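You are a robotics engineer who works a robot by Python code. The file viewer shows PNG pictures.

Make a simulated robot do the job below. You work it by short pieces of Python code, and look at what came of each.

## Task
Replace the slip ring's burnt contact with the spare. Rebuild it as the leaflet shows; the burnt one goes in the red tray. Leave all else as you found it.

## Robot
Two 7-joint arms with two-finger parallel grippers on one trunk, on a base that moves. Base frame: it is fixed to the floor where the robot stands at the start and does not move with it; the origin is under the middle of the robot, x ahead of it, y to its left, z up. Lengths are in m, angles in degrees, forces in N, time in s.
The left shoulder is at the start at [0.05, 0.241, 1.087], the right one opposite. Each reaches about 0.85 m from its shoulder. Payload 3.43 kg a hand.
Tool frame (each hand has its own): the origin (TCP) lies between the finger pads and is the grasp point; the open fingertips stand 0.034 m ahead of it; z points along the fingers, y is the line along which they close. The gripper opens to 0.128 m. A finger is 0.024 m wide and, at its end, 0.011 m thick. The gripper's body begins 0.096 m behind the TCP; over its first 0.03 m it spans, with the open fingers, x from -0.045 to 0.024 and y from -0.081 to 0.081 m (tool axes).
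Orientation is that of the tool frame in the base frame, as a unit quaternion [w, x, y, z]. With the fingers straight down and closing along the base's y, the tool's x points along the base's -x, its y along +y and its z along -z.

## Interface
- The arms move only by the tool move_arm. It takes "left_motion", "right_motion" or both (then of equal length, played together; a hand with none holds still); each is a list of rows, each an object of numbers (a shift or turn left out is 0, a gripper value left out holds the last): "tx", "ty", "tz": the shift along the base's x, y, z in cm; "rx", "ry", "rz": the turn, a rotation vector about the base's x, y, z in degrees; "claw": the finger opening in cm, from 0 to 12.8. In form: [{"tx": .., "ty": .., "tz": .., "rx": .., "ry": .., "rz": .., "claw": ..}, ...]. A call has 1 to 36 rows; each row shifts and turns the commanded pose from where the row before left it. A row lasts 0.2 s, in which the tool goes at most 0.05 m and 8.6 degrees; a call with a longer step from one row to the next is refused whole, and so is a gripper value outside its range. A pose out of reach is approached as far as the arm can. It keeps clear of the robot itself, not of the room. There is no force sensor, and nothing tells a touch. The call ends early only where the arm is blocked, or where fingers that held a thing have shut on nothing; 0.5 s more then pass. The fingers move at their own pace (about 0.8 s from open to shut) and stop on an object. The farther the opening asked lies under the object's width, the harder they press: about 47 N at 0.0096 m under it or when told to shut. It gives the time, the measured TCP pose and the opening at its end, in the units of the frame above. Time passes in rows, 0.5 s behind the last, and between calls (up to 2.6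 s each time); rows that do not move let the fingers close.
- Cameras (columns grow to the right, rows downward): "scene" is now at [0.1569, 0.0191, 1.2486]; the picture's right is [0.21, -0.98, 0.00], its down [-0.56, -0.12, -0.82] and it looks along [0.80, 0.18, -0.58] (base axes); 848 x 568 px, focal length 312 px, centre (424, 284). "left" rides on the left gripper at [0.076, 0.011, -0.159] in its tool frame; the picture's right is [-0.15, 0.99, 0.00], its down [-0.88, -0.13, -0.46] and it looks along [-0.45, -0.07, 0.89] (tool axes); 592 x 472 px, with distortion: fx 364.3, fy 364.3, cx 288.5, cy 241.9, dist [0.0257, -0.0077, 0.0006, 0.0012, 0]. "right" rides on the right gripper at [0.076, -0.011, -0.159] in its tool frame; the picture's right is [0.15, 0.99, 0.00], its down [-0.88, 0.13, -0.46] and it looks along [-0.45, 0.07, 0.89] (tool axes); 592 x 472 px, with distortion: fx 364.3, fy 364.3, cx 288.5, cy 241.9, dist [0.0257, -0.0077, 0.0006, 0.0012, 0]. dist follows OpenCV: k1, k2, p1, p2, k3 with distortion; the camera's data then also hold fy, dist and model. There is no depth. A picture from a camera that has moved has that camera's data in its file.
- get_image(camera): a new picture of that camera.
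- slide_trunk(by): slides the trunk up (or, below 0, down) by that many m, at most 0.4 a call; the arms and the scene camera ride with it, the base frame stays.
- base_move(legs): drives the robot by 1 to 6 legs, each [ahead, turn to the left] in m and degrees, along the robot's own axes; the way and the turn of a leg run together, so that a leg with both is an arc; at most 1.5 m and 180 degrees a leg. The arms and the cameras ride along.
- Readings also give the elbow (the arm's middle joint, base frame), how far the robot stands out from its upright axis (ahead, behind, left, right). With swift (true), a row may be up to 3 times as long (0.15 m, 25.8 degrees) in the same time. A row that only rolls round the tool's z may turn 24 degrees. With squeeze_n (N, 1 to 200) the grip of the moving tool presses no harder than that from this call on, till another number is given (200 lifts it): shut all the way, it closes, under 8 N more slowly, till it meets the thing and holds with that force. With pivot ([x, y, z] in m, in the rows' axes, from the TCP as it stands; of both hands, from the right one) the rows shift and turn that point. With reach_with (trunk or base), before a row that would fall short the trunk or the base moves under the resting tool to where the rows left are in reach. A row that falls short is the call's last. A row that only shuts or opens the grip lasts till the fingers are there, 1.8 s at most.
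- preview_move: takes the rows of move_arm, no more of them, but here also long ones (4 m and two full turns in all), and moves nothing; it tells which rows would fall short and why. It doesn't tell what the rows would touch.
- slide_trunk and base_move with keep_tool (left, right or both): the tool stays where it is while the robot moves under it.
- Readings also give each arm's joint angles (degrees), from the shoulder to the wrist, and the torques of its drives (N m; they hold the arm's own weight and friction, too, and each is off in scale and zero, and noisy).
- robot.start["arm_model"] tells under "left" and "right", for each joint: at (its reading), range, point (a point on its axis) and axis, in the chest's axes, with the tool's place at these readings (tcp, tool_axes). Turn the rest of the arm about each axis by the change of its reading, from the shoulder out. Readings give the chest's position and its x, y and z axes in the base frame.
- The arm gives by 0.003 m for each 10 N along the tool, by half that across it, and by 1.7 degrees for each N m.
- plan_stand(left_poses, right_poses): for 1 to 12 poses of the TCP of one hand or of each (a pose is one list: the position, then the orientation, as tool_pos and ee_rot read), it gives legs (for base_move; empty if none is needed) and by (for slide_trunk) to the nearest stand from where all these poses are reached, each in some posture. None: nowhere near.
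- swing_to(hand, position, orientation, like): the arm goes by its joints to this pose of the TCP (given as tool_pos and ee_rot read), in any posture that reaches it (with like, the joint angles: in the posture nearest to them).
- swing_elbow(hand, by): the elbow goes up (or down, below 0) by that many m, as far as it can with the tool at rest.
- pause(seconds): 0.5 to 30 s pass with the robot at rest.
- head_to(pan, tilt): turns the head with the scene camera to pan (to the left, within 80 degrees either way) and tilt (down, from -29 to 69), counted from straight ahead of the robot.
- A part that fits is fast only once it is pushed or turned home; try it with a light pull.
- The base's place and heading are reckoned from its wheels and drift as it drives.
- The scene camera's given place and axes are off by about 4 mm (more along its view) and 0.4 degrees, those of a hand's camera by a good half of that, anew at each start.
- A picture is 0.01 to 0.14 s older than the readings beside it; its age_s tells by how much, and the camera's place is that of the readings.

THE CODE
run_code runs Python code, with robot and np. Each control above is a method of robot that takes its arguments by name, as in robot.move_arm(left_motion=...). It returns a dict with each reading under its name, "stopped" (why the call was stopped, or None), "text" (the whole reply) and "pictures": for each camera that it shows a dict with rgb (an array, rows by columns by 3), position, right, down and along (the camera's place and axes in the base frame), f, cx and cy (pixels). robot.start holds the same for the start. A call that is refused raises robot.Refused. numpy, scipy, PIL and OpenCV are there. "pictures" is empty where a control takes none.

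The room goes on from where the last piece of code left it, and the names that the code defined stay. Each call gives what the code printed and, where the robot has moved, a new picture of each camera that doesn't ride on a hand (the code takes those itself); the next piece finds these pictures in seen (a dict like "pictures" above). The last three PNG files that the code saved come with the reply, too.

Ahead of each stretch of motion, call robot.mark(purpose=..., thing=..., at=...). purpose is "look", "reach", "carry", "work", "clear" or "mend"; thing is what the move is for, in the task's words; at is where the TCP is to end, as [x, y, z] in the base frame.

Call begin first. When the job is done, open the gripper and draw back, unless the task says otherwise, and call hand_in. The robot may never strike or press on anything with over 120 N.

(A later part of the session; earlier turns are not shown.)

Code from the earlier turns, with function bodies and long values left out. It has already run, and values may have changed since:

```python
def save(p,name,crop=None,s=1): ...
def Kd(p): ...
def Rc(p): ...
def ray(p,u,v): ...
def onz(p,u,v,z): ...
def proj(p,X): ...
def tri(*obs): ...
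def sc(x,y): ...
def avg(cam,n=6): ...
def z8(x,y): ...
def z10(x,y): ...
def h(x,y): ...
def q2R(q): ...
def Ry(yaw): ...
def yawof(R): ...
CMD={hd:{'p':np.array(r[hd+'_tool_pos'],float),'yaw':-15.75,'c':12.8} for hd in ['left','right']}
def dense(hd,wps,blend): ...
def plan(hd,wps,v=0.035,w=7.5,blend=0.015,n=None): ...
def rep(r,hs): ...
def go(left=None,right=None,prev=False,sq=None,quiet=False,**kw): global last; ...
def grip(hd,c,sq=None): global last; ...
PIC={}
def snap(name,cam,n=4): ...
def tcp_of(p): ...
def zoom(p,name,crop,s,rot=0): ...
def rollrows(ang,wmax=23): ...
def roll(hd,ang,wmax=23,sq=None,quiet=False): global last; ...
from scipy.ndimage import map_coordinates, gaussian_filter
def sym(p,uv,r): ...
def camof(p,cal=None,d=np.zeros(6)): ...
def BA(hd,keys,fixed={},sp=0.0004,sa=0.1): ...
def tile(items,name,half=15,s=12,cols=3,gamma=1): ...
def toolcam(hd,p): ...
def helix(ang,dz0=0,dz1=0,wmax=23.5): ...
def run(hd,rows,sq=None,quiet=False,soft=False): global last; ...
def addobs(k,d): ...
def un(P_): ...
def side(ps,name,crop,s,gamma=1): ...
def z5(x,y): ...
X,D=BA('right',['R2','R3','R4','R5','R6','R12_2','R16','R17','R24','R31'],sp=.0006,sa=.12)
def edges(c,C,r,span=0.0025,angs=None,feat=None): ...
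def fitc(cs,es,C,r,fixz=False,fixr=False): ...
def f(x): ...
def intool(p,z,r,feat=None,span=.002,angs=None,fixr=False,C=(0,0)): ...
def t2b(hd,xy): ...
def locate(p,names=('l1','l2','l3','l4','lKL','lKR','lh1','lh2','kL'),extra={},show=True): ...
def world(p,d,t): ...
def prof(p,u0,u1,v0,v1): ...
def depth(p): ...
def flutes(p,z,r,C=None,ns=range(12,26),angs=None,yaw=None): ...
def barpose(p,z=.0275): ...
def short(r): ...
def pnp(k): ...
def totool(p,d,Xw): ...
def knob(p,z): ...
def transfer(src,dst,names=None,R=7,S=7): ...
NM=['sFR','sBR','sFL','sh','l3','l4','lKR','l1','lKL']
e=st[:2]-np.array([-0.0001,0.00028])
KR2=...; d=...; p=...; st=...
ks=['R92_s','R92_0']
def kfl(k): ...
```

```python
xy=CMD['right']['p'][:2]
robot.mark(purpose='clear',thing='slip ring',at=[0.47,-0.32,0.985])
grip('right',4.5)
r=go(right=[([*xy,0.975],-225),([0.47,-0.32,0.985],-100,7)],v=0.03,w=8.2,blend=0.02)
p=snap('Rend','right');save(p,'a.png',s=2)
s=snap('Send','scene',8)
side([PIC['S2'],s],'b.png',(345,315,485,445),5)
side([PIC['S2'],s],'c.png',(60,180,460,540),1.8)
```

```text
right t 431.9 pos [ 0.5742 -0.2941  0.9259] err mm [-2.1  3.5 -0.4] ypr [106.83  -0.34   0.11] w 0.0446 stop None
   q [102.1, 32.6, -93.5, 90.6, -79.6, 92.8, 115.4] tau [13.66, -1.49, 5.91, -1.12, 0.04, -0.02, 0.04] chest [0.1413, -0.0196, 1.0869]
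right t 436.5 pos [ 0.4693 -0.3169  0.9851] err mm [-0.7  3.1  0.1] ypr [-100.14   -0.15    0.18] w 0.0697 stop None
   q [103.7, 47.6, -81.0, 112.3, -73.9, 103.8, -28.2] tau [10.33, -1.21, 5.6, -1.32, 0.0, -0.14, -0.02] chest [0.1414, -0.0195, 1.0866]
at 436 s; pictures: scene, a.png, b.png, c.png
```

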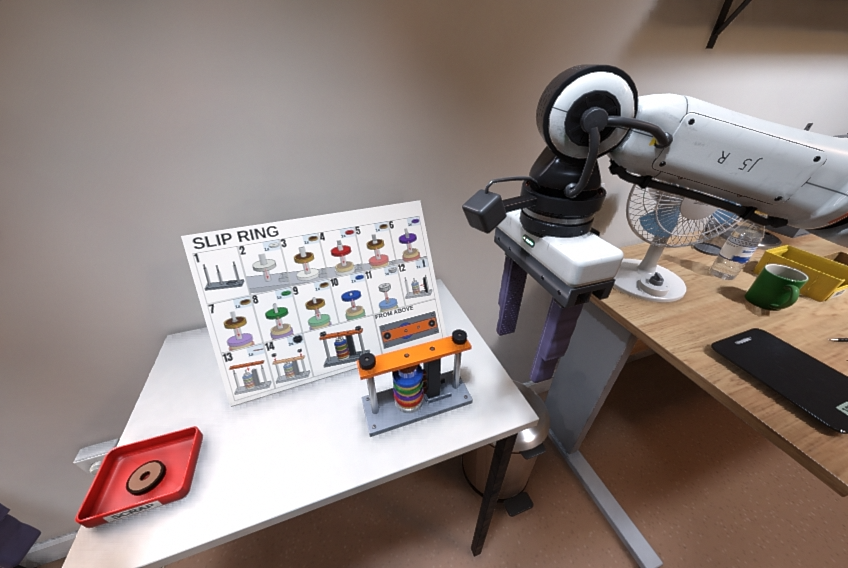

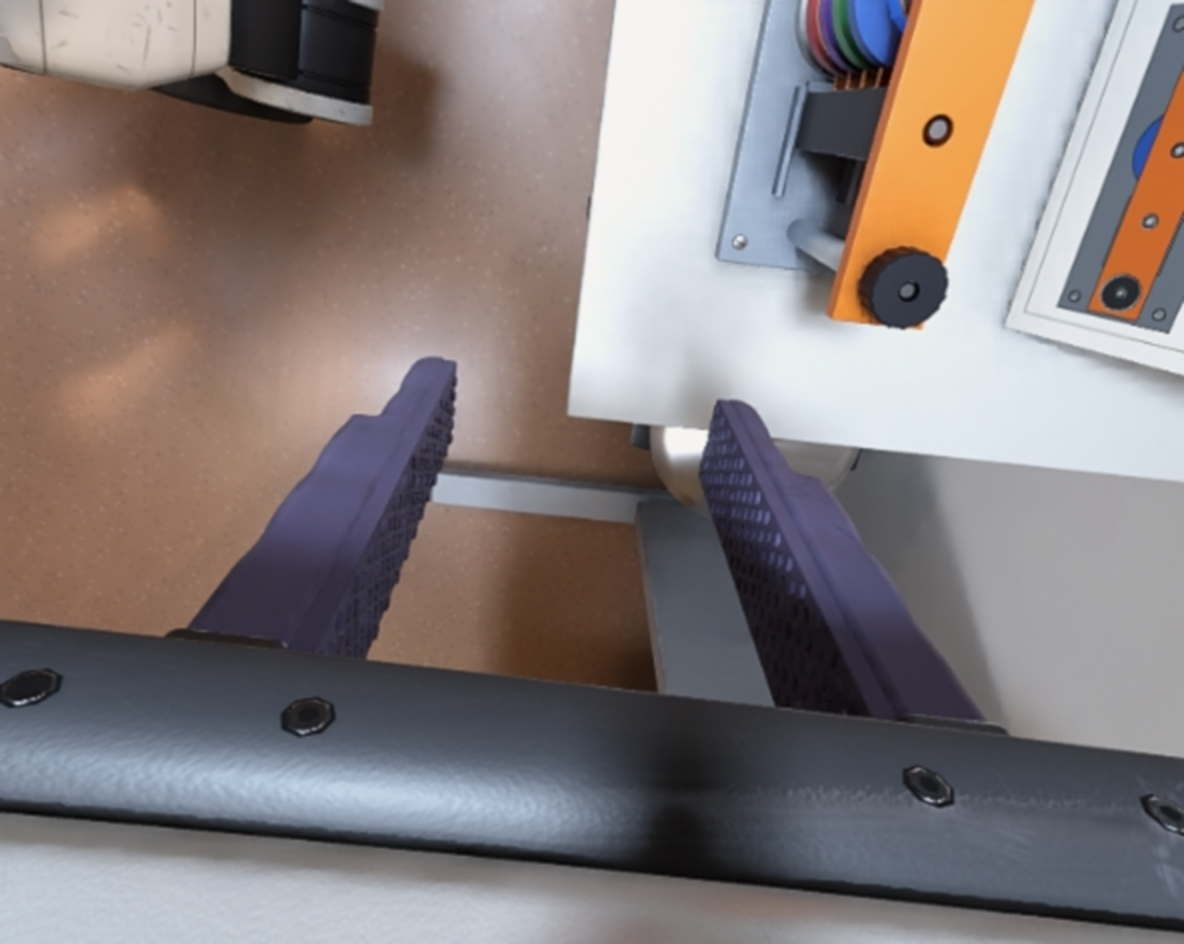

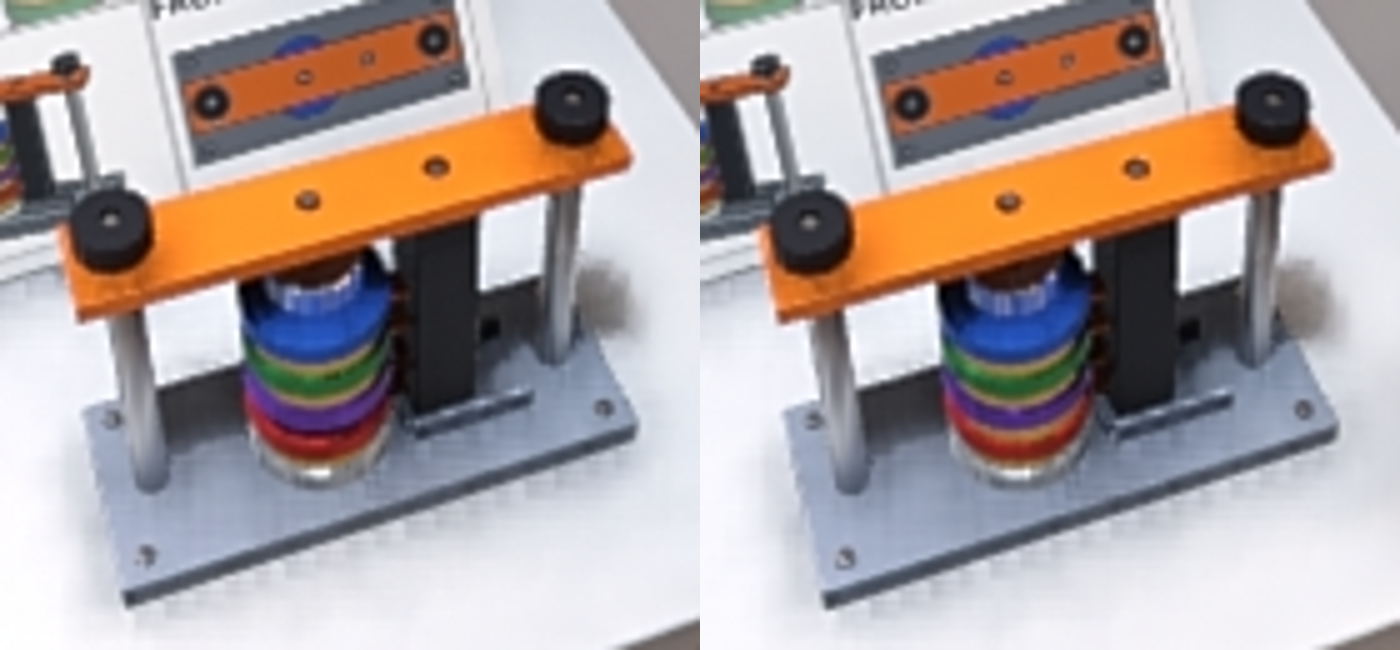

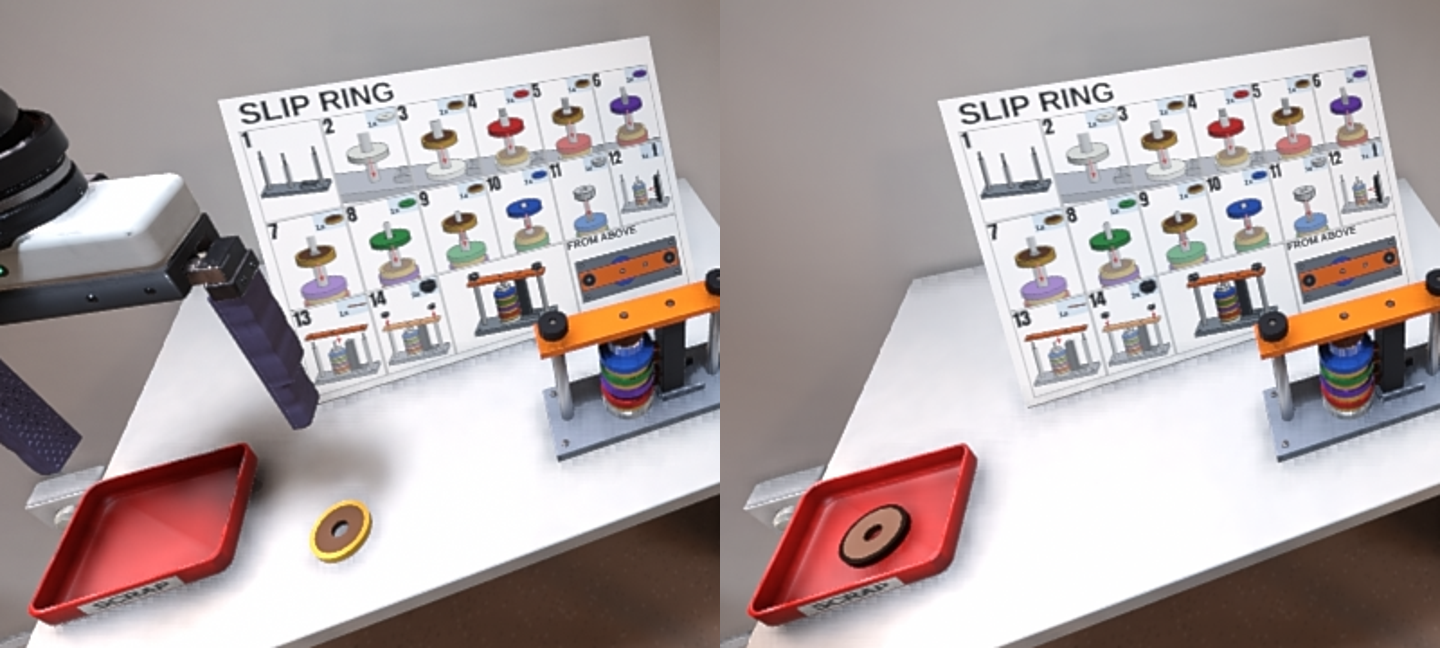

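Request:
hand_in()

```text
Handed in.
```

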